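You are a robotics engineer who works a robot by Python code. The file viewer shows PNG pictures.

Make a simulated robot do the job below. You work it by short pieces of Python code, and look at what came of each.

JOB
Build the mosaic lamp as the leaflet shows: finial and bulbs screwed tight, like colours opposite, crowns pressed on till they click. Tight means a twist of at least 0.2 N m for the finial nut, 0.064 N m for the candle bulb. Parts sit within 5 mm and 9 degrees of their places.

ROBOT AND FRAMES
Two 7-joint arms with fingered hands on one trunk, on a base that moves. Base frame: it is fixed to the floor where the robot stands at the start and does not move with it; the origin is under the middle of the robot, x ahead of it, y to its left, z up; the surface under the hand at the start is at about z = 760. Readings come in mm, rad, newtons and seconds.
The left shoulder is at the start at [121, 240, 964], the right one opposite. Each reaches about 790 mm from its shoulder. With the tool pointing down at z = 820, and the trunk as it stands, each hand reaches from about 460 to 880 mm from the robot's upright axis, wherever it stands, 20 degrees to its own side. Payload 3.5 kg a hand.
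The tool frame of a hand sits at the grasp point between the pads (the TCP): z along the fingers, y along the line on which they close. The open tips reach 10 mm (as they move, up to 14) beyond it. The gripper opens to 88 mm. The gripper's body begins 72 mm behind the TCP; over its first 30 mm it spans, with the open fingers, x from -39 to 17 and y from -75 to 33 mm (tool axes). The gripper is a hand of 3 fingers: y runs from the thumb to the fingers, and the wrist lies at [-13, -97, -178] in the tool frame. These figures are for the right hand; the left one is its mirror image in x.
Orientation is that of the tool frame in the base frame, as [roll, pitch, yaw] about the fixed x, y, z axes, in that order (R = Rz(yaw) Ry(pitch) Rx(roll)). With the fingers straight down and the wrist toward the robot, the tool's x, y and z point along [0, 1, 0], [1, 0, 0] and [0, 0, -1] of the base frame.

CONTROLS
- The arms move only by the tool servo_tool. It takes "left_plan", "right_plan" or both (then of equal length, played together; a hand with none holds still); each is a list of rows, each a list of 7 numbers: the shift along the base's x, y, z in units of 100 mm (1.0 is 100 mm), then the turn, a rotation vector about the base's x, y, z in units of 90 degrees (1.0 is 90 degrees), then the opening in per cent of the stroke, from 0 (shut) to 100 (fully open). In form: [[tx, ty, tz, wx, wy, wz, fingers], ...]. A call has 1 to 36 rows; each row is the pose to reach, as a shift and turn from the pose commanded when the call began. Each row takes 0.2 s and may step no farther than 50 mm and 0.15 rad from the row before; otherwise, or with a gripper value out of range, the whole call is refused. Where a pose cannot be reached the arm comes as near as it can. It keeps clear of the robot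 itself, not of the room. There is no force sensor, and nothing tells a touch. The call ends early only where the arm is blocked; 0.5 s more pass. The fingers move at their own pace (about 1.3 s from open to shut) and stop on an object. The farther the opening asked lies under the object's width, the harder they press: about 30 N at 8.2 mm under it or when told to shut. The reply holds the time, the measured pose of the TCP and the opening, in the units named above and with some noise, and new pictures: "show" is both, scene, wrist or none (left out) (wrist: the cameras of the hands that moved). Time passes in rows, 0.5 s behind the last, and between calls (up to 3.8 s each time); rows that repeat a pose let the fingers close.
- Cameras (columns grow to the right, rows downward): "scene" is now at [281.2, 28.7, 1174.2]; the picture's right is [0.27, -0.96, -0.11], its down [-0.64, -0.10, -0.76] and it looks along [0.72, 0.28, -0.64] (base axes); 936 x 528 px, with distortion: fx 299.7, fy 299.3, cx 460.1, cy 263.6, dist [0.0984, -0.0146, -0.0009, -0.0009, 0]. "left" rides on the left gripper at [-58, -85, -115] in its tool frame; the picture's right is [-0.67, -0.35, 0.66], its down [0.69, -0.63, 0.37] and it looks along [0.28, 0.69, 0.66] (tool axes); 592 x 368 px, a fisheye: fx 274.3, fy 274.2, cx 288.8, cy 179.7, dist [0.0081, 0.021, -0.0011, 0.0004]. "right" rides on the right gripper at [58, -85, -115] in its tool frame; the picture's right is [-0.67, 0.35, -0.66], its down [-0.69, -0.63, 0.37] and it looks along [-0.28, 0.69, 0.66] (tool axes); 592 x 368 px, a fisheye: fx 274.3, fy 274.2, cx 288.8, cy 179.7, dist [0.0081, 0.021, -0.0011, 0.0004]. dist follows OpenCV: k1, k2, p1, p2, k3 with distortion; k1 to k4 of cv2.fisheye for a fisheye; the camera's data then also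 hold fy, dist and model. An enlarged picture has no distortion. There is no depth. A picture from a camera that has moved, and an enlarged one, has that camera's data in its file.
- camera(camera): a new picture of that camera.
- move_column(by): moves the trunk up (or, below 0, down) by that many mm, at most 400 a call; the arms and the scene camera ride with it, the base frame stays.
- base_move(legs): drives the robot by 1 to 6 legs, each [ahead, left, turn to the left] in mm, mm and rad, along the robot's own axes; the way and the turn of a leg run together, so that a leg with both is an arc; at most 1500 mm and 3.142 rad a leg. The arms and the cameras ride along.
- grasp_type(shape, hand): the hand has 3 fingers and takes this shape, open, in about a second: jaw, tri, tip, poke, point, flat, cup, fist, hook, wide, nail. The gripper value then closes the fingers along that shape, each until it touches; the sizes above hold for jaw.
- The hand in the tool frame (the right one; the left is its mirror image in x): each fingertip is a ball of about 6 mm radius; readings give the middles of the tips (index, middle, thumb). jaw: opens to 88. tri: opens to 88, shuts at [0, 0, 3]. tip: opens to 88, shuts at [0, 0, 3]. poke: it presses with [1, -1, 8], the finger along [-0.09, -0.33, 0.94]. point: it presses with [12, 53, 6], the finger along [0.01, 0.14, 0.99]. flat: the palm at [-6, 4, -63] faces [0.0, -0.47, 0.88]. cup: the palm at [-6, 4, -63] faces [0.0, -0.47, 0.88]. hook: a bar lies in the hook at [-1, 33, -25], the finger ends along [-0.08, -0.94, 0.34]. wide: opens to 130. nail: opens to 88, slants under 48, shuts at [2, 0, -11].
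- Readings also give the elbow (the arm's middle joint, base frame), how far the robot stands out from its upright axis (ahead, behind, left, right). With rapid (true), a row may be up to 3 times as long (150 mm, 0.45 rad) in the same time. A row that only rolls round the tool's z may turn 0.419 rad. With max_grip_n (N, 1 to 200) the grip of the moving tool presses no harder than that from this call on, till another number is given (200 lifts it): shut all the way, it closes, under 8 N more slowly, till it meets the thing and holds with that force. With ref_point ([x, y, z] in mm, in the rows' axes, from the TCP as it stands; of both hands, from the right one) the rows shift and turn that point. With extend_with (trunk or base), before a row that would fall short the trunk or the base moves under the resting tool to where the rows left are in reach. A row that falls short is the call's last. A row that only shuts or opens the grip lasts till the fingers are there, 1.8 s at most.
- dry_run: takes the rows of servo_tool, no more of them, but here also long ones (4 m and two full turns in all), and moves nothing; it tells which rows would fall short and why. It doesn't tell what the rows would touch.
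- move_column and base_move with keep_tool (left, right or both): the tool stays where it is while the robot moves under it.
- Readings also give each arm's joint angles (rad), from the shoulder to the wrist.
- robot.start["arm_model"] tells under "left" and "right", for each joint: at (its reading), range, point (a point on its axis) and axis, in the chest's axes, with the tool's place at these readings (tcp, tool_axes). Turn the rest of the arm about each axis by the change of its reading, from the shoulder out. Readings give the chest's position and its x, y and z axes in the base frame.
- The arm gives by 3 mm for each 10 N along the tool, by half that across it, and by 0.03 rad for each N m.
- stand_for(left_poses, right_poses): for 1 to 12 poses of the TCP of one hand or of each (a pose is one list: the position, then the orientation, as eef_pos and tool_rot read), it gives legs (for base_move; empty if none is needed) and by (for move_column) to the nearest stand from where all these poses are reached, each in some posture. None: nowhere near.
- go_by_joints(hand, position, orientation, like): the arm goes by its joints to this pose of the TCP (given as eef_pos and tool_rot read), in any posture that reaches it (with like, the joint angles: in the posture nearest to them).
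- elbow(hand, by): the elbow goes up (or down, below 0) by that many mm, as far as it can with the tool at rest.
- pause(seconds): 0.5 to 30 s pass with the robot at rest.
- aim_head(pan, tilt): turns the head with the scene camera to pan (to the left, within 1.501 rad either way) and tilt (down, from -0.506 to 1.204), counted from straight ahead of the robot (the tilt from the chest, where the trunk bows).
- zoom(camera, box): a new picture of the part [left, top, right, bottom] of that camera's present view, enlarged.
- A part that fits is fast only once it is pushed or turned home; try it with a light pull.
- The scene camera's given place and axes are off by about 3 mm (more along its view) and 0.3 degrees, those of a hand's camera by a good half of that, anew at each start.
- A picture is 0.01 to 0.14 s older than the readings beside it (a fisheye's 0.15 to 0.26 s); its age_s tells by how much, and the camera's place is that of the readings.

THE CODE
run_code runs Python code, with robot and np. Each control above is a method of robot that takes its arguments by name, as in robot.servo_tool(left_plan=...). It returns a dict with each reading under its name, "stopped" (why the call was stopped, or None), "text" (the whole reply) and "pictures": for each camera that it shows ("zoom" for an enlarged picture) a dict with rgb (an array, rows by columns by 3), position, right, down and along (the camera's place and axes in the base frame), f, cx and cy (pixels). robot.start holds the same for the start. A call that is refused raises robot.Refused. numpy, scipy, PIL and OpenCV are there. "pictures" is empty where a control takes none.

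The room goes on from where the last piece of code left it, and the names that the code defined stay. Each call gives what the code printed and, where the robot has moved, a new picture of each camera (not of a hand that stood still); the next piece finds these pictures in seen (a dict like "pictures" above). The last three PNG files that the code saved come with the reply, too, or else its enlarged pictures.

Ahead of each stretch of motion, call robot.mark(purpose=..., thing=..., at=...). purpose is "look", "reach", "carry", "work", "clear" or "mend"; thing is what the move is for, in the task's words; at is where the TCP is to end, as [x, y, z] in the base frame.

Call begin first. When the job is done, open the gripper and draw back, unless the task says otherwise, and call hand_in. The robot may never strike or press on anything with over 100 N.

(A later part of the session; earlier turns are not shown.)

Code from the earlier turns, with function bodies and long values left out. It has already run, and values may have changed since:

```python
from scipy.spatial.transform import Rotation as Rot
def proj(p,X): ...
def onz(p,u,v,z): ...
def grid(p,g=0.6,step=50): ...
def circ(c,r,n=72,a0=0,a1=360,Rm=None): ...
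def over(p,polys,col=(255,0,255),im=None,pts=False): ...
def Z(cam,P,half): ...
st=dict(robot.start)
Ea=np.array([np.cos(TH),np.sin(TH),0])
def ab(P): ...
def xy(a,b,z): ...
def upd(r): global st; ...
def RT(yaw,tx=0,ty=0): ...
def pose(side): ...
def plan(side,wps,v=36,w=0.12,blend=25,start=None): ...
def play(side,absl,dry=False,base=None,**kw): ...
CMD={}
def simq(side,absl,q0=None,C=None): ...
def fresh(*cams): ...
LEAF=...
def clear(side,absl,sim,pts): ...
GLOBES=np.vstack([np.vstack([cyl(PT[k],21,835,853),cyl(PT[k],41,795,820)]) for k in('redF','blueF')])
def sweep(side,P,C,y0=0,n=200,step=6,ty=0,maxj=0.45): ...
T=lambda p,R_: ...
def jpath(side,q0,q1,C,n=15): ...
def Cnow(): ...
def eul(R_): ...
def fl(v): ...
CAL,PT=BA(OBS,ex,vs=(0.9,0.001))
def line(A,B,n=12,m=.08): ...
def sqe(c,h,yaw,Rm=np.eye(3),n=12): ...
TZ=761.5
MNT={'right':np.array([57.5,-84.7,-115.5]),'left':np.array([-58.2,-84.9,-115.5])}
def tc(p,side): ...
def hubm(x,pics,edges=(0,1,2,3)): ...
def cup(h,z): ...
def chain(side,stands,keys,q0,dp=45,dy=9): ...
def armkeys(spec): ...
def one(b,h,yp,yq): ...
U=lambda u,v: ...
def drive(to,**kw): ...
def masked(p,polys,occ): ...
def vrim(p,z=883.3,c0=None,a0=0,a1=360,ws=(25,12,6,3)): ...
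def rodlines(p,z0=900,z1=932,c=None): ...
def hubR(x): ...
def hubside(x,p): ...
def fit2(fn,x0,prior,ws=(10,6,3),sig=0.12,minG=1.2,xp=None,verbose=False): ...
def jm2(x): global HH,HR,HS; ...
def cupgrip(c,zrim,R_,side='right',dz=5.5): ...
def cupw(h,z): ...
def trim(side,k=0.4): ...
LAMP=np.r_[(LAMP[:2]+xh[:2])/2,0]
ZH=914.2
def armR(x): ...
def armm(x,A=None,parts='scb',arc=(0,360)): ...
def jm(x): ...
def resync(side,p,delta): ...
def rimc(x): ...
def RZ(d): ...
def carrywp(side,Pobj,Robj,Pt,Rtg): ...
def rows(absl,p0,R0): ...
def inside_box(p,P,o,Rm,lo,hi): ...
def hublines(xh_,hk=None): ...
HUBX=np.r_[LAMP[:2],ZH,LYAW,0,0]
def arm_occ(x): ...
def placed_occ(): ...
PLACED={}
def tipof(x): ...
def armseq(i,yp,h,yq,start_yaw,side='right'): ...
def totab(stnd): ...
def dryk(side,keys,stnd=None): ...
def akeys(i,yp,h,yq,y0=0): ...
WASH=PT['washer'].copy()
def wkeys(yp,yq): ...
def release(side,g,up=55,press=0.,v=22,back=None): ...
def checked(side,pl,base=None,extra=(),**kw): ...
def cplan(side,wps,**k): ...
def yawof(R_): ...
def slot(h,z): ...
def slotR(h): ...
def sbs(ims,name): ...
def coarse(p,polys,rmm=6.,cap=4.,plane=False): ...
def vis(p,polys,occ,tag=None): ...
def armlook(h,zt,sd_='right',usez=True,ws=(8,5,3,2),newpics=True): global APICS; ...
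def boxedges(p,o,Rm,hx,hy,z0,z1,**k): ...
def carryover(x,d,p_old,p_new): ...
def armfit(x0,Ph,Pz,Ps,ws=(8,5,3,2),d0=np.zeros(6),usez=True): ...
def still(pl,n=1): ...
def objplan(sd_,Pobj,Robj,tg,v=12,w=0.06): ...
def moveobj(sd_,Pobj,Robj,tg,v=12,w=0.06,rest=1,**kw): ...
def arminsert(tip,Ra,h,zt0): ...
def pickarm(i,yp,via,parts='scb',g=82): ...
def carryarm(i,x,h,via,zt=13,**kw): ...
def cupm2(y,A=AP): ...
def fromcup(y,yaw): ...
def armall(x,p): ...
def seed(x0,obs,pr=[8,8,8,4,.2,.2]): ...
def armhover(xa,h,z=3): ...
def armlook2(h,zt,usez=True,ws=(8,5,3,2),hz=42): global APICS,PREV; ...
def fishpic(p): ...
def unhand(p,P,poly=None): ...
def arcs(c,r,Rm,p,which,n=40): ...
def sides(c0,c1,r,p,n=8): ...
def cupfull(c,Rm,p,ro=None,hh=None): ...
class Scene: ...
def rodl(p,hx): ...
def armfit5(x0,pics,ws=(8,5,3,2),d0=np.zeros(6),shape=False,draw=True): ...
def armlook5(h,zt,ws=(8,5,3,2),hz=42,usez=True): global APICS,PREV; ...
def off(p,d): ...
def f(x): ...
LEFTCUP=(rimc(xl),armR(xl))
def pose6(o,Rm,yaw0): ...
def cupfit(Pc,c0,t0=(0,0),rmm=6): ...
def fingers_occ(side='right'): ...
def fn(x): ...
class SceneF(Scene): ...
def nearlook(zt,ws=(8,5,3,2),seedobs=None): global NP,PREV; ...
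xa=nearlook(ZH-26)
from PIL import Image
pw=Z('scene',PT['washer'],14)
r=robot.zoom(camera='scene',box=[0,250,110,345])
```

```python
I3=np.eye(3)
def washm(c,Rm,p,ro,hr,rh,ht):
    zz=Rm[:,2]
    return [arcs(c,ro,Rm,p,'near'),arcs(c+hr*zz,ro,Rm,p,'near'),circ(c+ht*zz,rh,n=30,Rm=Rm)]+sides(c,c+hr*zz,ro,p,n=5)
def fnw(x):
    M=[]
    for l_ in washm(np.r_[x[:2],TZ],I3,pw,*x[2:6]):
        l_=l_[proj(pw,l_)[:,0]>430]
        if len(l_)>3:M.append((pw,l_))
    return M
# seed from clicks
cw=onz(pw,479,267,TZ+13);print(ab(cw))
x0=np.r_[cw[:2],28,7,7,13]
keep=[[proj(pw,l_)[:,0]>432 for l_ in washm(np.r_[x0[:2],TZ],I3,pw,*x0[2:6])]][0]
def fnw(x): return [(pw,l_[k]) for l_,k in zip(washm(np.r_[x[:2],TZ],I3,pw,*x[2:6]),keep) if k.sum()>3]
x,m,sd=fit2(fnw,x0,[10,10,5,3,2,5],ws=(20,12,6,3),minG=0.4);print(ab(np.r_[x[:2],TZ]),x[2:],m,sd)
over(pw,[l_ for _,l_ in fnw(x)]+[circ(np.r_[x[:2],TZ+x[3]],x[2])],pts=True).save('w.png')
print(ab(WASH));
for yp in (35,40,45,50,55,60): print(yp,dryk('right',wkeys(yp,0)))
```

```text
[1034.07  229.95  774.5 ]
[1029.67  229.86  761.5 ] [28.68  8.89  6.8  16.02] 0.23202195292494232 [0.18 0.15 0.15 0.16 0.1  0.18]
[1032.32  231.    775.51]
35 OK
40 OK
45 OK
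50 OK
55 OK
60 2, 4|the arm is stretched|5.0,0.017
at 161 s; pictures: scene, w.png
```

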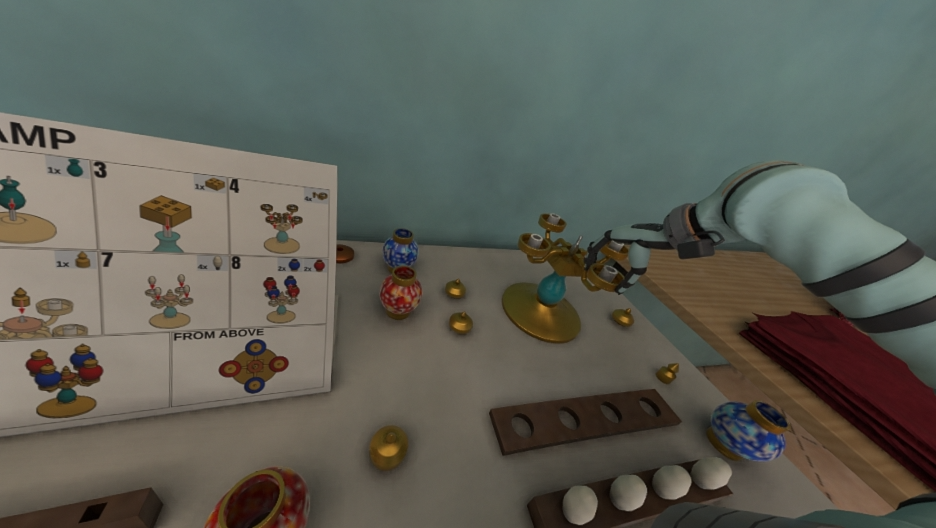

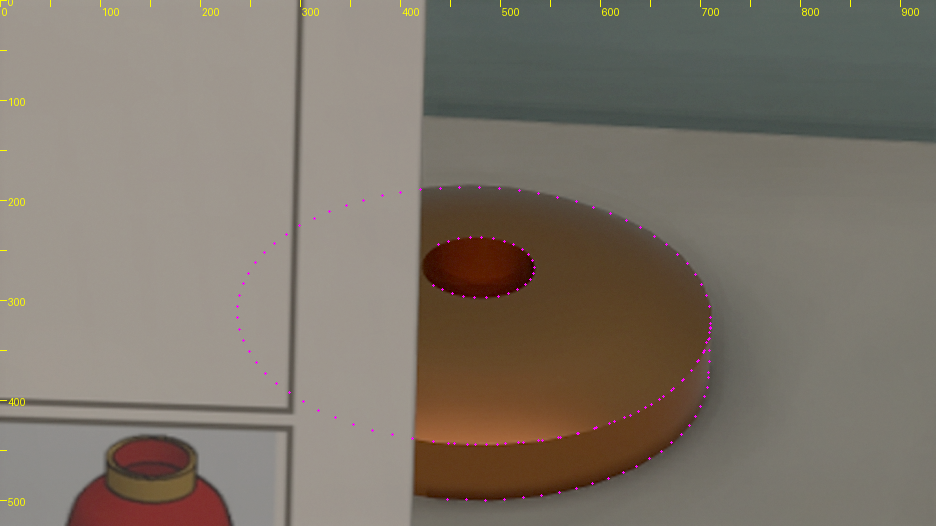

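```python
WASH=np.r_[x[:2],TZ];WD=dict(ro=x[2],hr=x[3],rh=x[4],ht=x[5])
def wplan(yp):
    P,Rt=CMD['right'];g=84
    pl=[(P,Rt,g)]+plan('right',[dict(p=P+[0,0,65],v=24),dict(p=xy(880,0,1010),R=RT((12+yp)/2+4)),dict(p=xy(1000,190,950),R=RT(yp)),dict(p=WASH+[0,0,125]),dict(p=WASH+[0,0,62],v=26)],start=(P,Rt,g))
    return pl
for yp in (35,40,45,50,55):
    pl=wplan(yp);ex=[(WASH+[0,0,10],RT(yp),84)]
    sim=simq('right',pl+ex);print(yp,len(pl),all(s[1] for s in sim),clear('right',pl+ex,sim,LEAF),clear('right',pl+ex,sim,GLOBES),np.round(sim[-1][0],2))
print(ab(LEAF).min(0) if False else np.array([ab(q) for q in LEAF]).min(0),np.array([ab(q) for q in LEAF]).max(0))
for yq in (-45,-20,0,20,45): print(yq,dryk('right',wkeys(45,yq)))
```

```text
35 23 True [183.  54.  69.  30.] [150.  57.  21.  83.] [ 1.78  0.87 -1.41  0.78  1.88 -0.95  0.36]
40 23 True [180.  61.  77.  35.] [148.  54.  20.  77.] [ 1.77  0.86 -1.4   0.73  1.98 -0.96  0.19]
45 23 True [174.  66.  85.  39.] [144.  52.  19.  71.] [ 1.77  0.84 -1.38  0.67  2.08 -0.98  0.02]
50 23 True [166.  69.  94.  45.] [138.  50.  18.  66.] [ 1.77  0.81 -1.37  0.58  2.19 -1.02 -0.14]
55 23 True [152.  70. 101.  51.] [131.  49.  17.  62.] [ 1.78  0.76 -1.35  0.45  2.3  -1.09 -0.32]
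[707. 222. 765.] [ 896.  627. 1025.]
-45 OK
-20 OK
0 OK
20 OK
45 OK
at 161 s; pictures: scene
```

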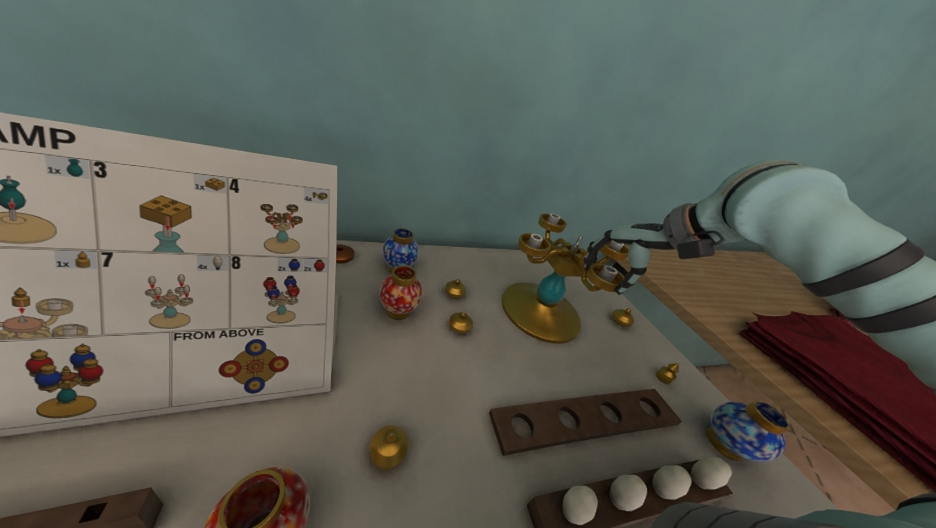

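```python
YW=42
pl=wplan(YW)
robot.mark(purpose='clear',thing='arm',at=fl(pl[4][0]))
t=robot.dry_run(right_plan=rows(pl+[(WASH+[0,0,10],RT(YW),84)],*CMD['right']))['text'].split('\n')[0];print(t)
assert t.startswith('every')
play('right',pl[:5],base=CMD['right'])
robot.mark(purpose='reach',thing='washer',at=fl(WASH+[0,0,10]))
play('right',still(pl[5:],2),base=CMD['right'])
fresh('right','scene')
ph=Z('right',WASH+[0,0,8],50);ps=Z('scene',LAMP+[0,0,925],60)
over(ph,washm(WASH,I3,ph,*WD.values()),pts=True).save('w.png');grid(ps).save('l.png')
```

```text
every row is in reach
right t 163.8 ab [ 763.72 -169.77 1002.1 ] yaw 13.3 tilt [ 1.07 -1.2  -0.02] w 75.4 elb [ 435.81 -288.83 1046.9 ] q [ 2.14  2.41 -1.3   1.93  2.31 -1.71  0.73]
right t 168.5 ab [1029.56  229.54  825.  ] yaw 42.3 tilt [ 0.15 -0.11 -0.  ] w 75.4 elb [ 720.5    -2.88 1002.8 ] q [ 1.85  0.93 -1.36  0.79  2.02 -1.08  0.21]
at 169 s; pictures: scene, right, w.png, l.png
```

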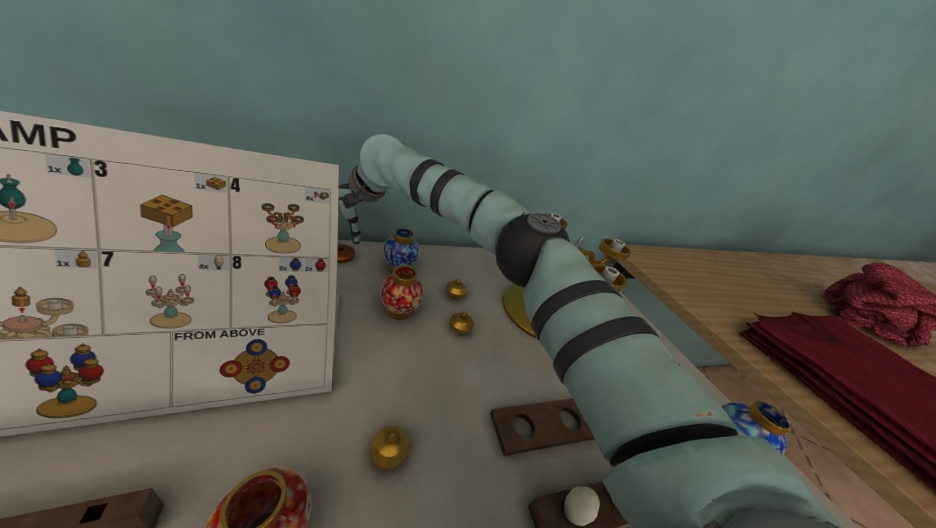

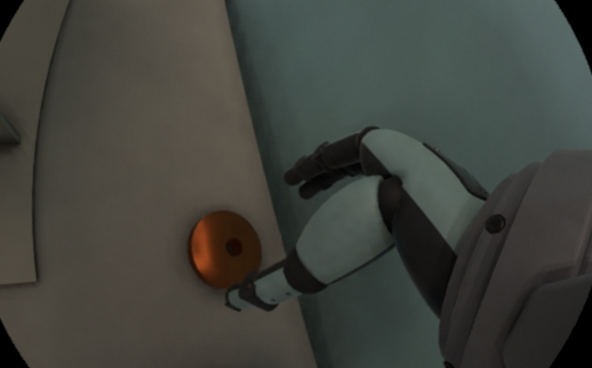

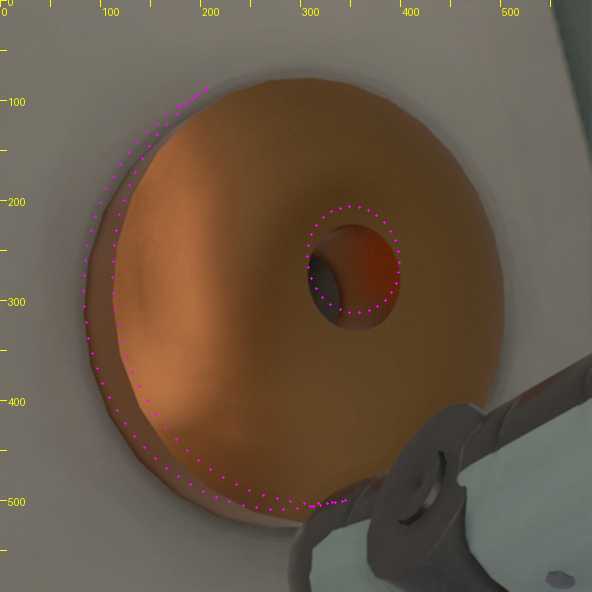

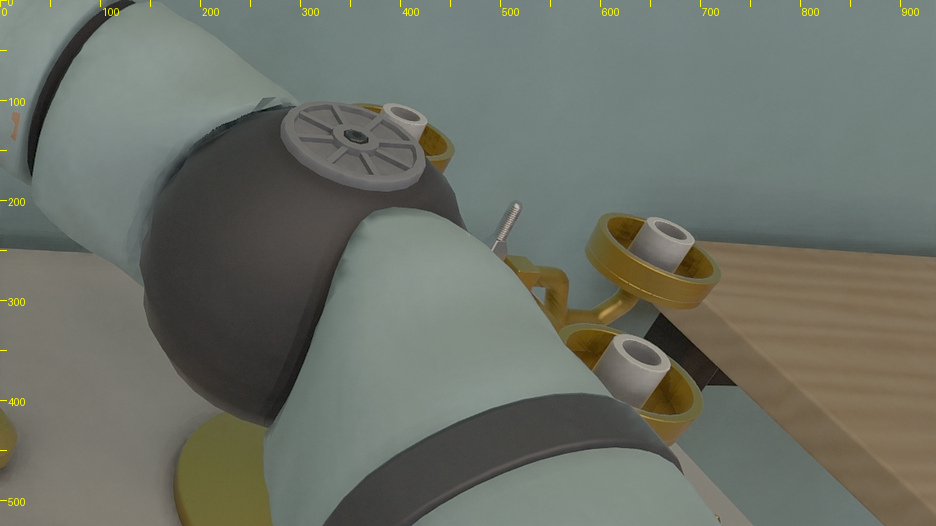

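```python
LAMPPTS=np.vstack([circ(LAMP+xy(90*np.cos(np.radians(h)),90*np.sin(np.radians(h)),0)+[0,0,z],r,n=16) for h in(0,90,180,270) for z,r in((940,28),(949,11),(925,28))]+[[LAMP+[0,0,957]]])
print(LAMP)
def fnw(x):
    c=np.r_[x[:2],TZ];M=washm(c,I3,ph,*x[2:6])+[arcs(c+[0,0,x[3]],x[2],I3,ph,'far')]
    return [(ph,l_[k]) for l_,k in zip(M,keep) if k.sum()>3]
c=WASH+coarse(ph,washm(WASH,I3,ph,*WD.values()),5,plane=True);x0=np.r_[c[:2],list(WD.values())]
M=washm(c,I3,ph,*x0[2:6])+[arcs(c+[0,0,x0[3]],x0[2],I3,ph,'far')]
keep=[~((proj(ph,l_)[:,0]>290)&(proj(ph,l_)[:,1]>385)) for l_ in M]
x,m,sd=fit2(fnw,x0,[10,10,1,1,1,1],ws=(8,6,3),minG=0.4);print(ab(np.r_[x[:2],TZ]),x[2:],m,sd)
over(ph,[l_ for _,l_ in fnw(x)],pts=True).save('w.png')
W2=np.r_[x[:2],TZ];G=W2+[0,0,7]+RT(YW)@[2,0,-3];print(ab(G))
pl=cplan('right',[dict(p=G,v=16)]);sim=simq('right',pl);print(clear('right',pl,sim,LAMPPTS),clear('right',pl,sim,GLOBES),clear('right',pl,sim,LEAF),ab(sim[-1][2][3]))
print({k:v for k,v in st.items() if 'tip' in k and 'right' in k})
```

```text
[870.17  11.68   0.  ]
[1029.22  227.7   761.5 ] [28.58  8.99  6.78 15.96] 0.272380188917808 [0.16 0.07 0.09 0.3  0.08 0.31]
[1027.88  229.19  771.5 ]
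[ 84.  81. 206. 271.] [148.  53.  19.  74.] [183.  68.  83.  80.] [722.23   2.76 975.46]
{'right_fingertips': [[5.3, 42.5, 3.8], [-10.5, 43.1, 2.3], [-0.3, -43.8, 3.2]]}
at 169 s; pictures: w.png
```

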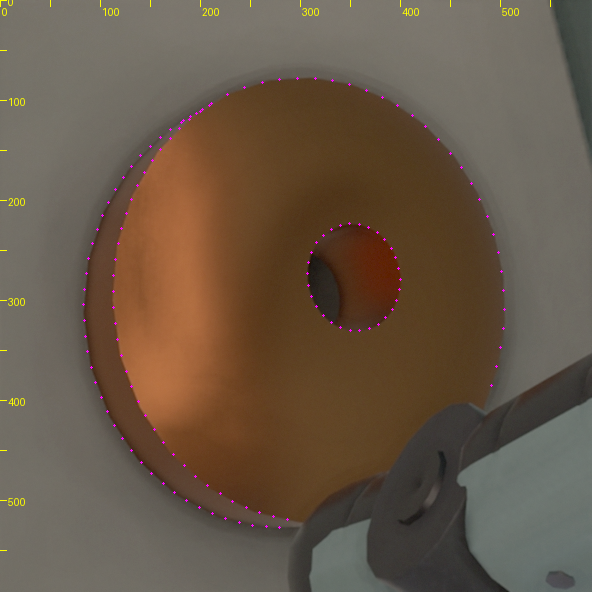

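```python
robot.mark(purpose='reach',thing='washer',at=fl(G))
G=G-[0,0,0.4]
pl=cplan('right',[dict(p=G,R=RT(YW),g=80,v=16)])+[(G,RT(YW),80),(G,RT(YW),0)]
checked('right',pl,max_grip_n=25)
print(st['right_fingertips'])
fresh('right');ph=Z('right',W2+[0,0,8],70);over(ph,washm(W2,I3,ph,*WD.values()),pts=True).save('w.png')
```

```text
right t 171.6 ab [1024.94  230.42  772.1 ] yaw 42.3 tilt [ 0.15 -0.06 -0.  ] w 45.1 elb [719.34  -2.61 979.5 ] q [ 1.76  0.91 -1.35  0.82  1.95 -0.97  0.2 ]
[[4.6, 32.8, 3.6], [-9.4, 33.8, 2.8], [0.6, -28.7, 2.6]]
at 172 s; pictures: scene, right, w.png
```

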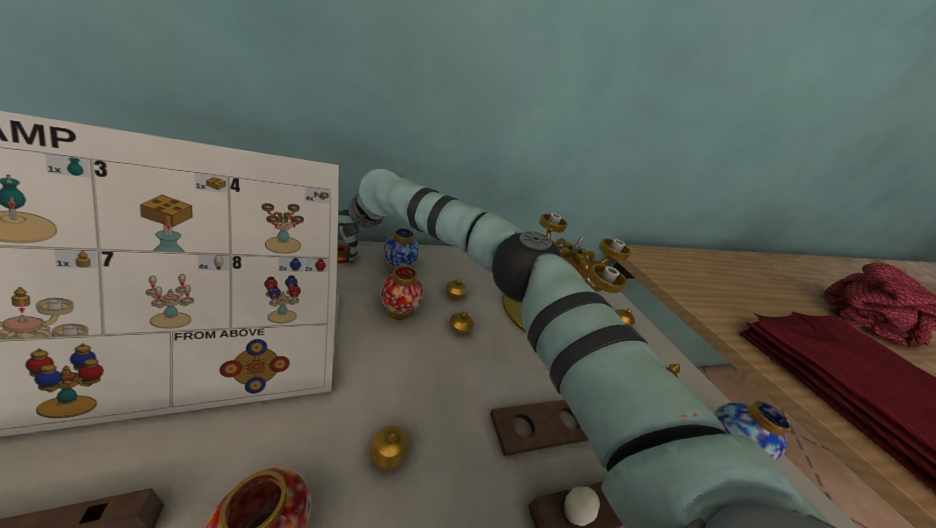

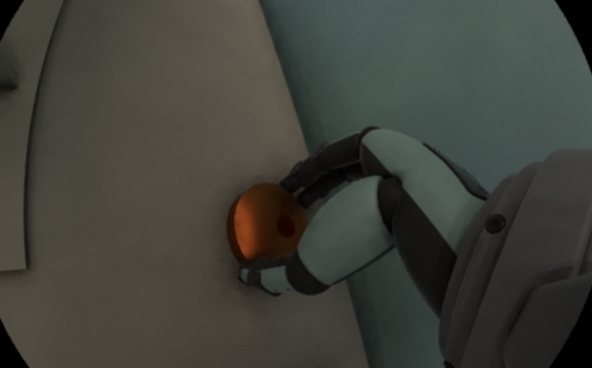

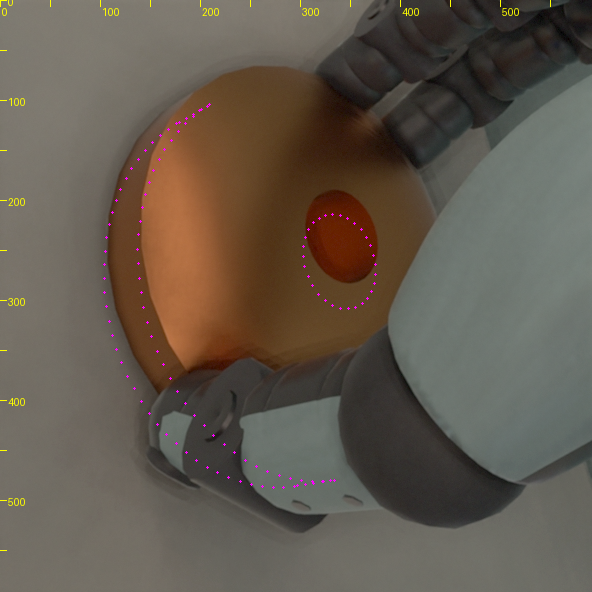

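```python
def washfit(p,c0,ws=(8,5,3)):
    def mdl(x):
        Rm=Rot.from_rotvec([x[3],x[4],0]).as_matrix();return washm(x[:3],Rm,p,*WD.values())+[arcs(x[:3]+WD['hr']*Rm[:,2],WD['ro'],Rm,p,'far')]
    x0=np.r_[c0,0,0];x0[:3]+=coarse(p,[l_[unhand(p,l_)] for l_ in mdl(x0)],6)
    keep=[unhand(p,l_) for l_ in mdl(x0)]
    fn=lambda x:[(p,l_[k]) for l_,k in zip(mdl(x),keep) if k.sum()>3]
    x,m,sd=fit2(fn,x0,[3,3,3,.05,.05],ws=ws,minG=0.4);print('washer',ab(x[:3]),np.degrees(x[3:]),m,sd);return x,[l_ for _,l_ in fn(x)]
WD=dict(ro=28.6,hr=9.0,rh=6.8,ht=16.0)
xw,ll=washfit(ph,W2)
p_,R_=pose('right');print('in tool',R_.T@(xw[:3]-(np.array(ph['raw']['position'])-R_@MNT['right'])))
WIN=R_.T@(xw[:3]-(np.array(ph['raw']['position'])-R_@MNT['right']))
YQ=42
T=LAMP+[0,0,968]-RT(YQ)@WIN
pl=cplan('right',[dict(p=CMD['right'][0]+[0,0,25],v=14),dict(p=WASH+[0,0,125]),dict(p=xy(990,170,950)),dict(p=xy(880,-90,1015),R=RT(YQ)),dict(p=T+[0,0,22]),dict(p=T,v=14)])
sim=simq('right',pl);print(all(s[1] for s in sim),clear('right',pl,sim,LAMPPTS),clear('right',pl,sim,GLOBES),clear('right',pl,sim,LEAF),sim[-1][0])
robot.mark(purpose='carry',thing='washer',at=fl(T-[0,0,42]))
checked('right',still(pl,2),extra=[(T-[0,0,42],RT(YQ),0)])
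fresh('right','scene');ph=Z('right',LAMP+[0,0,960],85);ps=Z('scene',LAMP+[0,0,950],30)
xw,ll=washfit(ph,LAMP+[0,0,968])
over(ph,ll,pts=True).save('w.png');over(ps,washm(xw[:3],I3,ps,*WD.values())+rodl(ps,HUBX),pts=True).save('l.png')
```

```text
washer [1029.69  231.11  762.74] [ 0.26 -0.21] 0.3267873135387949 [0.3  0.23 0.41 0.01 0.01]
in tool [-2.41  2.76 10.1 ]
True [ 84.  80.  73. 119.] [149.  57.  21.  75.] [185.  65.  80.  37.] [ 1.95  2.16 -1.4   1.43  2.63 -1.55 -0.14]
right t 177.2 ab [ 845.26 -187.38  977.9 ] yaw 42.3 tilt [ 0.15 -0.06 -0.  ] w 0.0 elb [ 504.86 -272.25 1069.3 ] q [ 1.98  2.17 -1.4   1.43  2.63 -1.58 -0.13]
washer [ 850.15 -188.55  969.1 ] [-1.43 -0.89] 0.9112929852740075 [0.48 0.35 0.66 0.01 0.01]
at 177 s; pictures: scene, right, w.png, l.png
```

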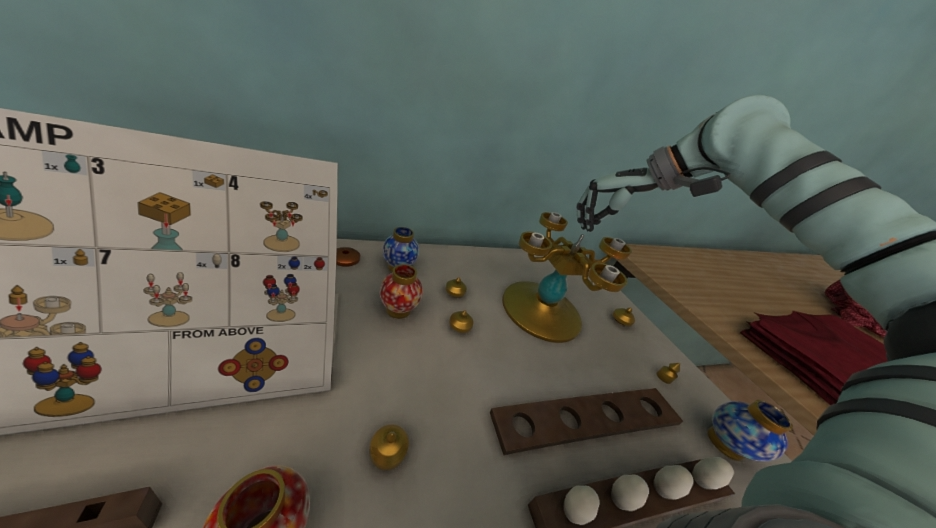

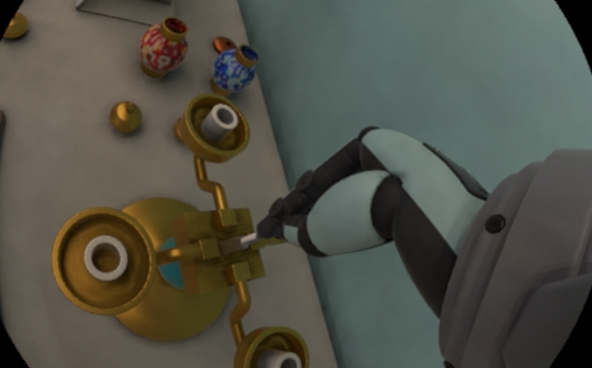

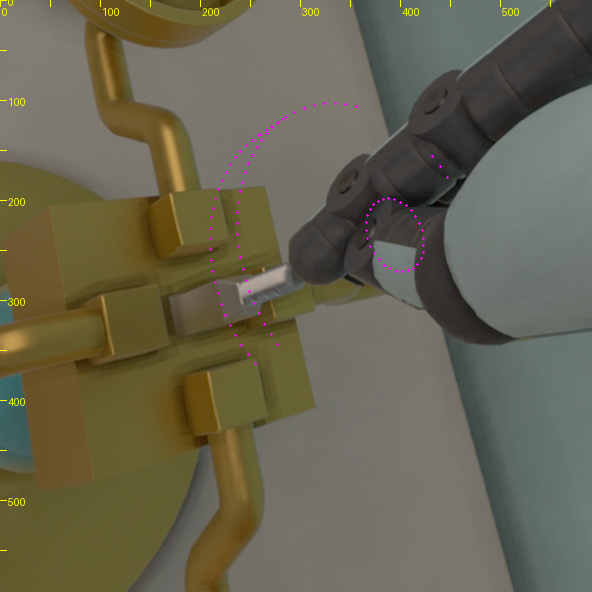

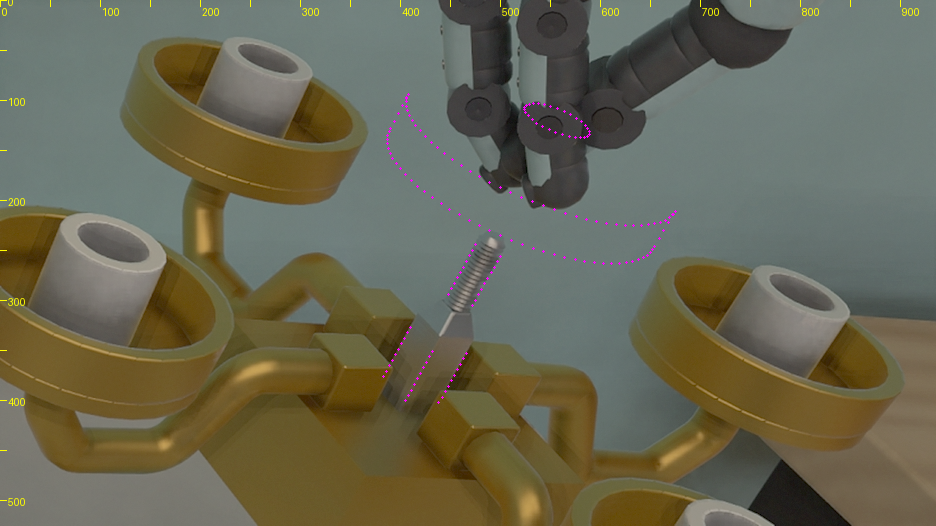

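```python
pw=Z('scene',W2+[0,0,10],16)
def washtab(p,c0,keepf=None,ws=(10,6,3),rmm=12):
    mdl=lambda c:washm(c,I3,p,*WD.values())+[arcs(c+[0,0,WD['hr']],WD['ro'],I3,p,'far')]
    c=c0+coarse(p,mdl(c0),rmm,plane=True);keep=[keepf(p,l_) if keepf else np.ones(len(l_),bool) for l_ in mdl(c)]
    fn=lambda x:[(p,l_[k]) for l_,k in zip(mdl(x),keep) if k.sum()>3]
    x,m,sd=fit2(fn,c,[8,8,.05],ws=ws,minG=0.4);print('washer',ab(x),m,sd);return x,[l_ for _,l_ in fn(x)]
W3,ll=washtab(pw,W2,lambda p,l_:proj(p,l_)[:,0]>380)
over(pw,ll,pts=True).save('w.png')
print(robot.start['text'][:3000])
```

```text
washer [1014.28  218.34  761.5 ] 0.49983776677303926 [0.11 0.06 0.05]
time: 0.0
left_eef_pos: [414.8, 378.8, 1085.3]
left_tool_rot: [-3.141, -0.002, 1.57]
left_grip_width: 87.6
left_shape: jaw
left_fingertips: [[-4.7, 49.2, 2.4], [9.1, 49.5, 3.1], [-0.2, -50.0, 1.2]]
left_joint angles: [0.155, 1.827, 1.201, 1.906, 2.641, -2.299, 1.449]
left_elbow: [169.4, 524.3, 1056.6]
right_eef_pos: [549.9, -60.9, 1061.9]
right_tool_rot: [-3.139, 0.002, 1.571]
right_grip_width: 87.5
right_shape: jaw
right_fingertips: [[5.3, 49.6, 3.0], [-9.0, 50.3, 3.3], [-0.9, -49.6, 0.8]]
right_joint angles: [2.55, 1.026, -1.415, 1.733, -2.126, 1.892, -2.485]
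right_elbow: [355.0, -338.7, 1176.2]
trunk travel left (down, up): [-75.0, 380.0]
robot x, y, heading: [-2.2, -0.8, 0.003]
stands out: [614.0, 244.0, 592.0, 398.0]
chest position: [85.7, 0.3, 979.0]
chest axes: [[0.9283, -0.0004, -0.3719], [0.0, 1.0, -0.0011], [0.3719, 0.0011, 0.9283]]
head pan, tilt: [0.298, 0.332]
at 177 s; pictures: w.png
```

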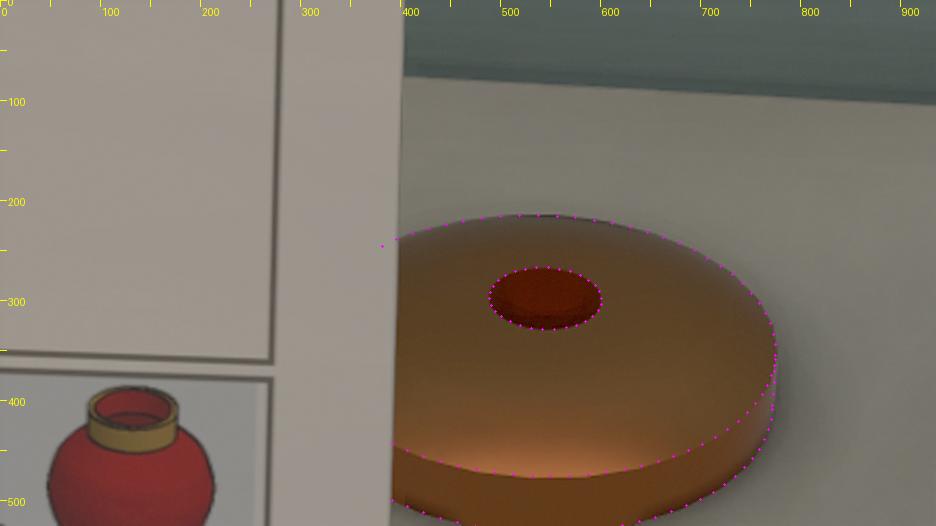

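```python
W3=W3+xy(-0.3,-1.1,0)
for yp in (25,32,42):
    G=W3+[0,0,3.0]+RT(yp)@[2,0,-3]
    pl=cplan('right',[dict(p=CMD['right'][0]+xy(10,40,25),g=30),dict(p=xy(900,0,1000),g=78,R=RT(yp)),dict(p=xy(990,175,950)),dict(p=W3+[0,0,125]),dict(p=G+[0,0,30],v=28),dict(p=G,v=12)])
    sim=simq('right',pl);print(yp,len(pl),all(s[1] for s in sim),clear('right',pl,sim,LAMPPTS),clear('right',pl,sim,GLOBES),clear('right',pl,sim,LEAF),sim[-1][0])
```

```text
25 21 True [ 69.  67.  75. 125.] [166.  51.  13.  79.] [212.  42.  46.  18.] [ 1.73  0.98 -1.34  1.05  1.59 -1.03  0.82]
32 21 True [ 68.  64.  75. 125.] [168.  51.  11.  70.] [214.  53.  57.  23.] [ 1.73  0.98 -1.35  1.02  1.7  -0.98  0.6 ]
42 21 True [ 68.  61.  75. 125.] [166.  50.   8.  57.] [212.  69.  74.  31.] [ 1.73  0.98 -1.35  0.95  1.89 -0.95  0.28]
at 177 s; pictures: none, as the robot has not moved
```

```python
YW=36;G=W3+[0,0,3.0]+RT(YW)@[2,0,-3]
robot.mark(purpose='mend',thing='washer',at=fl(G))
pl=cplan('right',[dict(p=CMD['right'][0]+xy(10,40,25),g=30),dict(p=xy(900,0,1000),g=78,R=RT(YW)),dict(p=xy(990,175,950)),dict(p=W3+[0,0,125]),dict(p=G+[0,0,30],v=28),dict(p=G,v=10)])
checked('right',pl+[(G,RT(YW),78),(G,RT(YW),0)],max_grip_n=8)
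print(st['right_fingertips'])
fresh('right');ph=Z('right',W3+[0,0,8],70);xw,ll=washfit(ph,W3);over(ph,ll,pts=True).save('w.png')
p_,R_=pose('right');print('in tool',R_.T@(xw[:3]-(np.array(ph['raw']['position'])-R_@MNT['right'])))
```

```text
right t 182.8 ab [1012.64  221.41  769.9 ] yaw 36.2 tilt [-0.09 -0.06  0.  ] w 51.9 elb [720.48 -32.16 982.3 ] q [ 1.75  1.   -1.37  1.03  1.77 -0.95  0.49]
[[4.9, 33.5, 3.0], [-9.0, 33.3, 2.9], [-0.6, -32.8, 1.7]]
washer [1016.    218.87  761.06] [ 0.09 -0.1 ] 0.2838779224183289 [0.33 0.19 0.4  0.01 0.01]
in tool [-3.56  1.39  8.04]
at 183 s; pictures: scene, right, w.png
```

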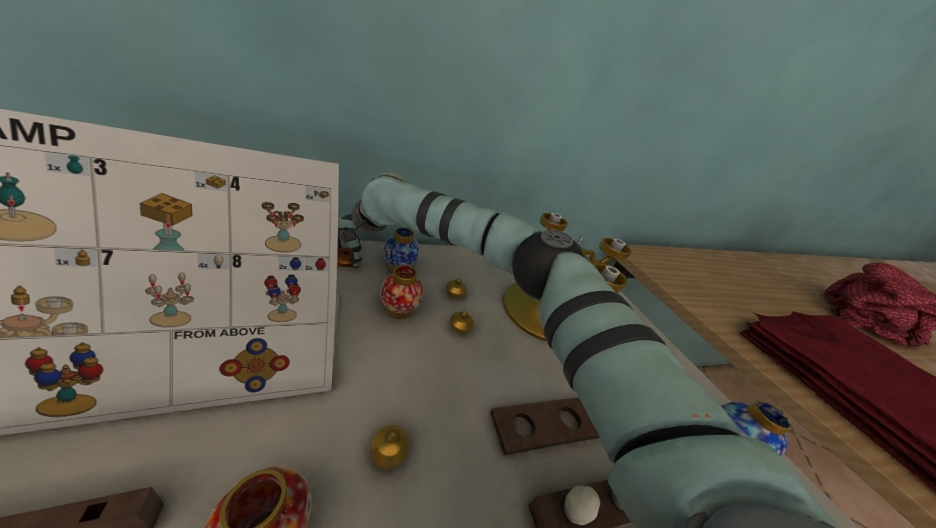

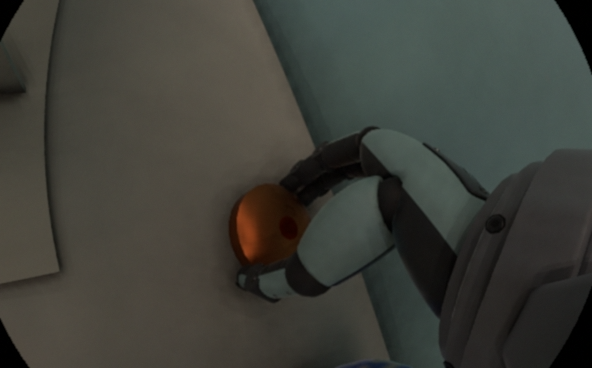

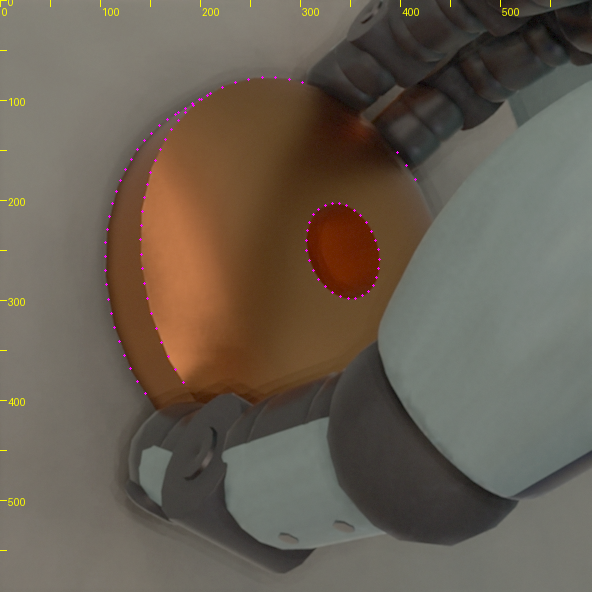

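```python
robot.mark(purpose='carry',thing='washer',at=fl(LAMP+[0,0,935]))
play('right',still(cplan('right',[dict(p=CMD['right'][0]+[0,0,28],v=8)]),1),base=CMD['right'])
print(st['right_fingertips'])
fresh('right');p_,R_=pose('right');ph=Z('right',p_,70);xw,ll=washfit(ph,p_+R_@[-3.5,1.4,8]);over(ph,ll,pts=True).save('w.png')
WIN=R_.T@(xw[:3]-(np.array(ph['raw']['position'])-R_@MNT['right']));print('in tool',WIN)
```

```text
right t 185.0 ab [1012.64  219.66  794.8 ] yaw 36.2 tilt [-0.03 -0.06  0.  ] w 50.4 elb [716.31 -34.16 997.6 ] q [ 1.8   1.02 -1.39  1.03  1.82 -0.99  0.49]
[[4.9, 31.9, 2.5], [-9.0, 33.3, 2.9], [-1.6, -30.3, 1.5]]
washer [1016.29  216.8   787.26] [0.71 1.33] 0.2569245876503655 [0.33 0.19 0.4  0.01 0.01]
in tool [-4.28  1.53  8.76]
at 185 s; pictures: scene, right, w.png
```

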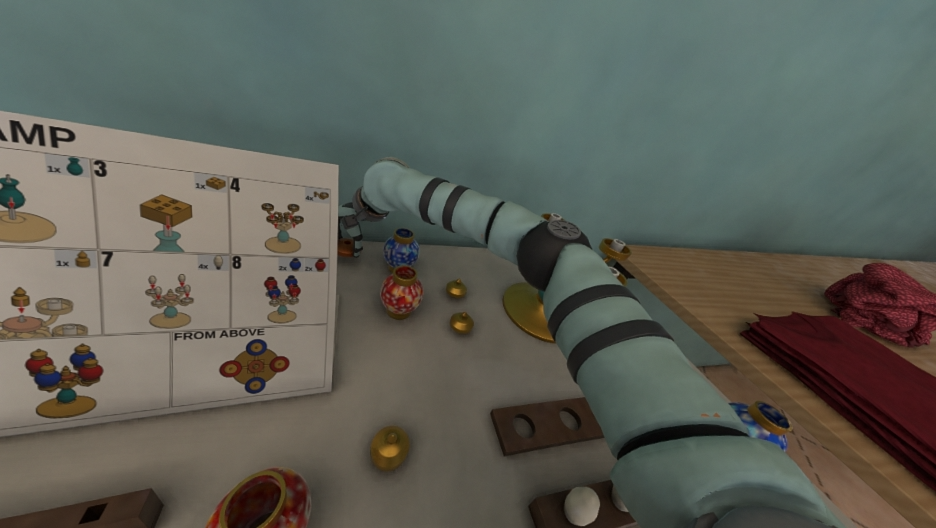

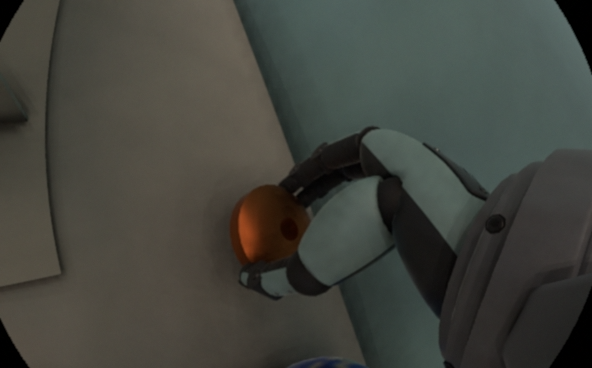

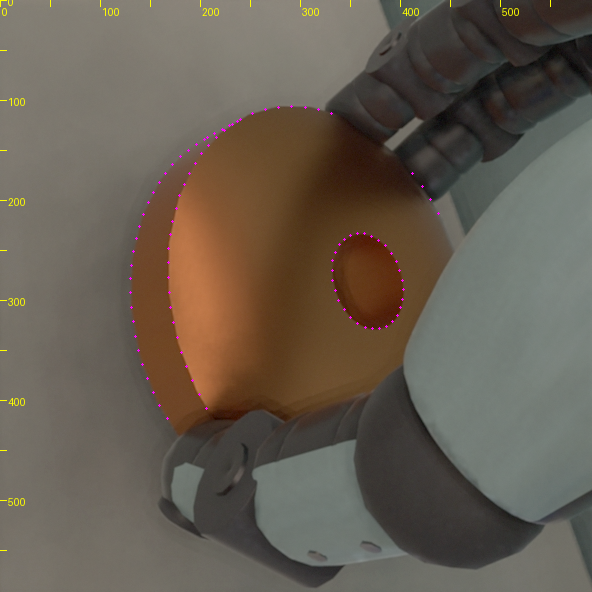

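```python
upd(robot.pause(seconds=1.5));print(st['right_fingertips'],st['right_grip_width'])
for k in range(2):
    fresh('right');p_,R_=pose('right');ph=Z('right',p_,70);xw,ll=washfit(ph,p_+R_@WIN);over(ph,ll,pts=True).save('w.png')
    WIN=R_.T@(xw[:3]-(np.array(ph['raw']['position'])-R_@MNT['right']));print('in tool',WIN)
```

```text
[[4.9, 31.9, 2.5], [-9.0, 33.3, 2.9], [-0.1, -31.1, 2.0]] 50.4
washer [1015.85  217.28  786.62] [1.02 1.66] 0.24017994595199033 [0.33 0.19 0.4  0.01 0.01]
in tool [-3.68  1.64  8.72]
washer [1015.85  217.27  786.64] [1.   1.61] 0.27264750656874603 [0.33 0.2  0.4  0.01 0.01]
in tool [-3.68  1.63  8.69]
at 186 s; pictures: scene, w.png
```

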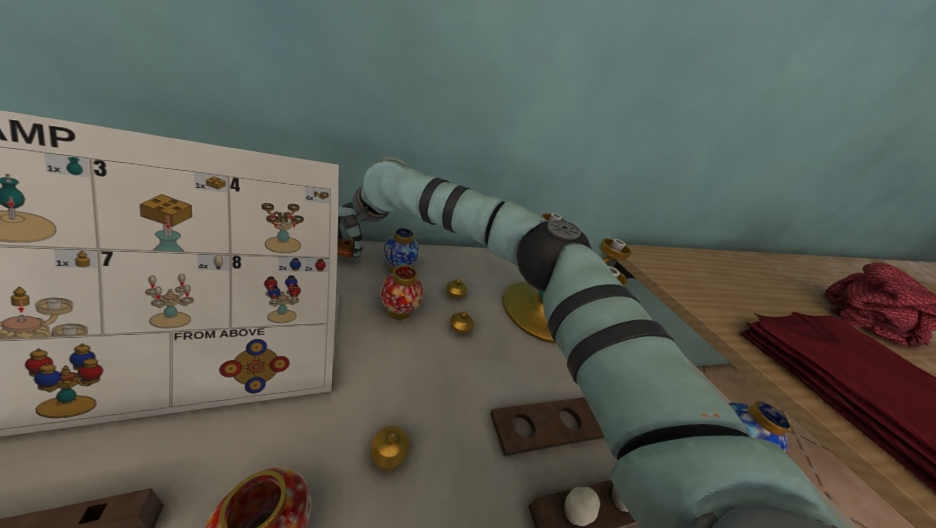

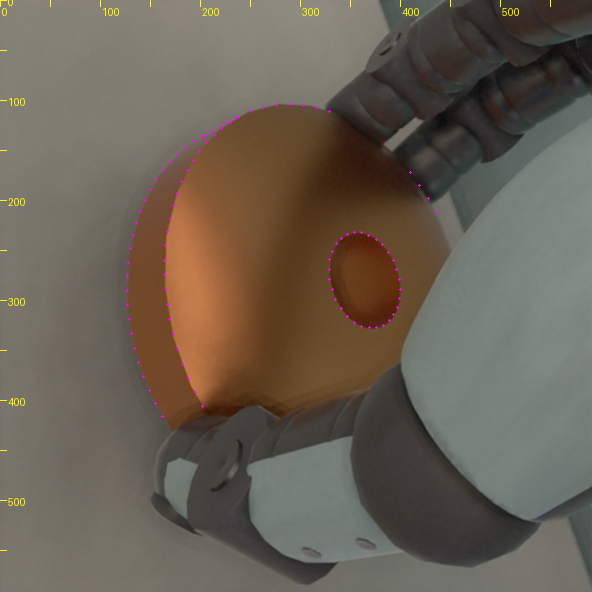

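```python
YQ=40;Rw=Rot.from_rotvec([xw[3],xw[4],0]).as_matrix();RQ=RZ(YQ-YW)@Rw.T@CMD['right'][1]
T=LAMP+[0,0,964]-RQ@WIN
pl=cplan('right',[dict(p=W3+[0,0,130]),dict(p=xy(985,165,950)),dict(p=xy(880,-90,1005),R=RQ),dict(p=T+[0,0,20]),dict(p=T,v=12)],v=28)
robot.mark(purpose='carry',thing='washer',at=fl(T-[0,0,38]))
checked('right',still(pl,2),extra=[(T-[0,0,40],RQ,0)])
fresh('right','scene');ph=Z('right',LAMP+[0,0,960],85);ps=Z('scene',LAMP+[0,0,950],30)
xw,ll=washfit(ph,LAMP+[0,0,964])
over(ph,ll+hublines(HUBX),pts=True).save('w.png');over(ps,washm(xw[:3],I3,ps,*WD.values())+rodl(ps,HUBX)+hublines(HUBX),pts=True).save('l.png')
```

```text
right t 192.3 ab [ 845.88 -184.34  973.7 ] yaw 39.9 tilt [-0.09 -1.49  0.  ] w 50.1 elb [ 500.12 -275.35 1070.1 ] q [ 1.97  2.19 -1.41  1.5   2.56 -1.5  -0.09]
washer [ 849.88 -187.63  963.85] [2.54 3.92] 0.2896032015895168 [0.36 0.22 0.43 0.01 0.01]
at 192 s; pictures: scene, right, w.png, l.png
```

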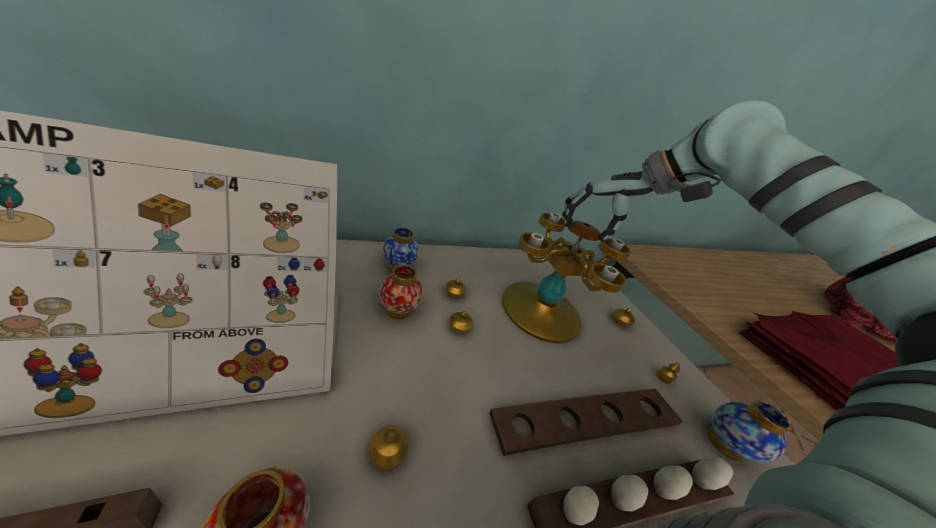

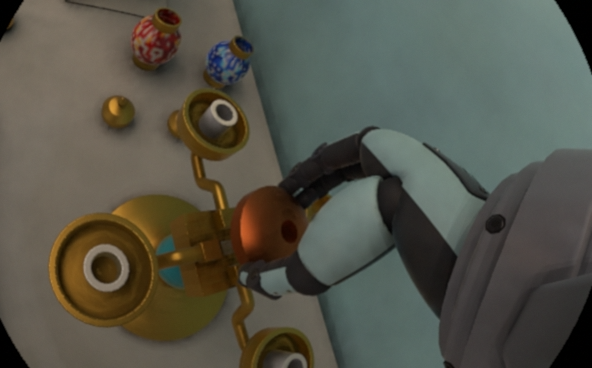

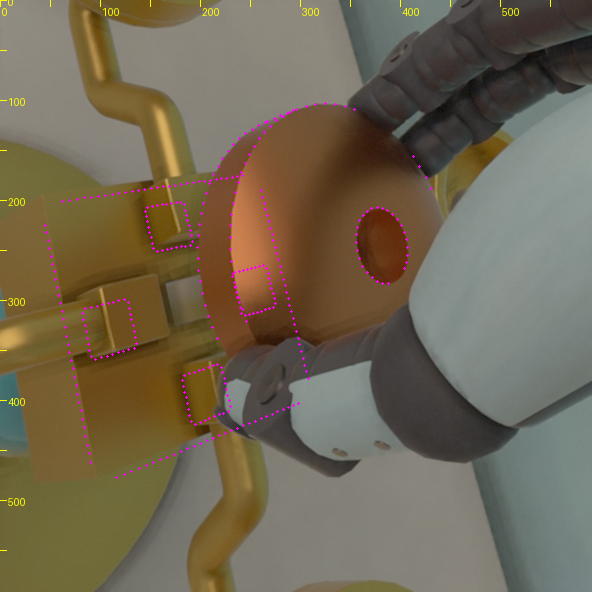

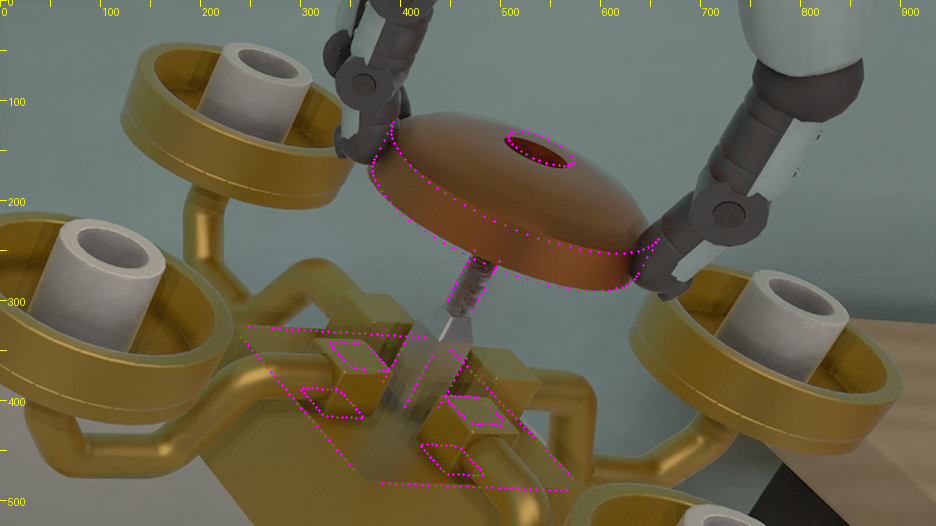

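```python
hl=[l_[unhand(ph,l_)] for l_ in hublines(HUBX)[:4]]
lc=cupfull(*LEFTCUP,ph)
pL=Z('right',LEFTCUP[0],55);lc=cupfull(*LEFTCUP,pL);dh=-coarse(pL,lc,5);dh,m,sd=fit2(lambda d:[(pL,l_-d) for l_ in lc],dh,[1.2]*3,ws=(8,5,3,2),xp=np.zeros(3));print('dh',dh,m)
resync('right',ph,dh*0.7)
Pw=xw[:3]+dh*0.7;Rw=Rot.from_rotvec([xw[3],xw[4],0]).as_matrix();print(ab(Pw))
Rl=Rot.from_rotvec(-0.15*np.array([xw[3],xw[4],0])).as_matrix()
robot.mark(purpose='carry',thing='washer',at=fl(CMD['right'][0]-[0,0,37]))
moveobj('right',Pw,Rw,[(LAMP+[0,0,957],Rl,dict(v=5,w=0.06)),(LAMP+[0,0,938],Rl,dict(v=8)),(LAMP+[0,0,927],Rl,dict(v=4))],rest=1)
fresh('right','scene');ph=Z('right',LAMP+[0,0,935],85);ps=Z('scene',LAMP+[0,0,935],30)
xw,ll=washfit(ph,LAMP+[0,0,927])
over(ph,ll,pts=True).save('w.png');over(ps,washm(LAMP+[0,0,926.3],I3,ps,*WD.values()),pts=True).save('l.png')
```

```text
dh [ 1.38 -1.67 -1.73] 0.28697820974428734
resync [ 0.87  0.53 -0.2 ]
[ 850.56 -188.98  962.63]
right t 194.4 ab [ 844.2  -184.45  937.8 ] yaw 40.3 tilt [-0.32 -7.22  0.04] w 50.1 elb [ 481.8  -278.52 1063.3 ] q [ 1.95  2.26 -1.49  1.65  2.42 -1.28 -0.19]
washer [ 848.22 -187.79  928.16] [-0.07  0.28] 0.2548450105343412 [0.41 0.22 0.45 0.01 0.01]
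at 194 s; pictures: scene, right, w.png, l.png
```

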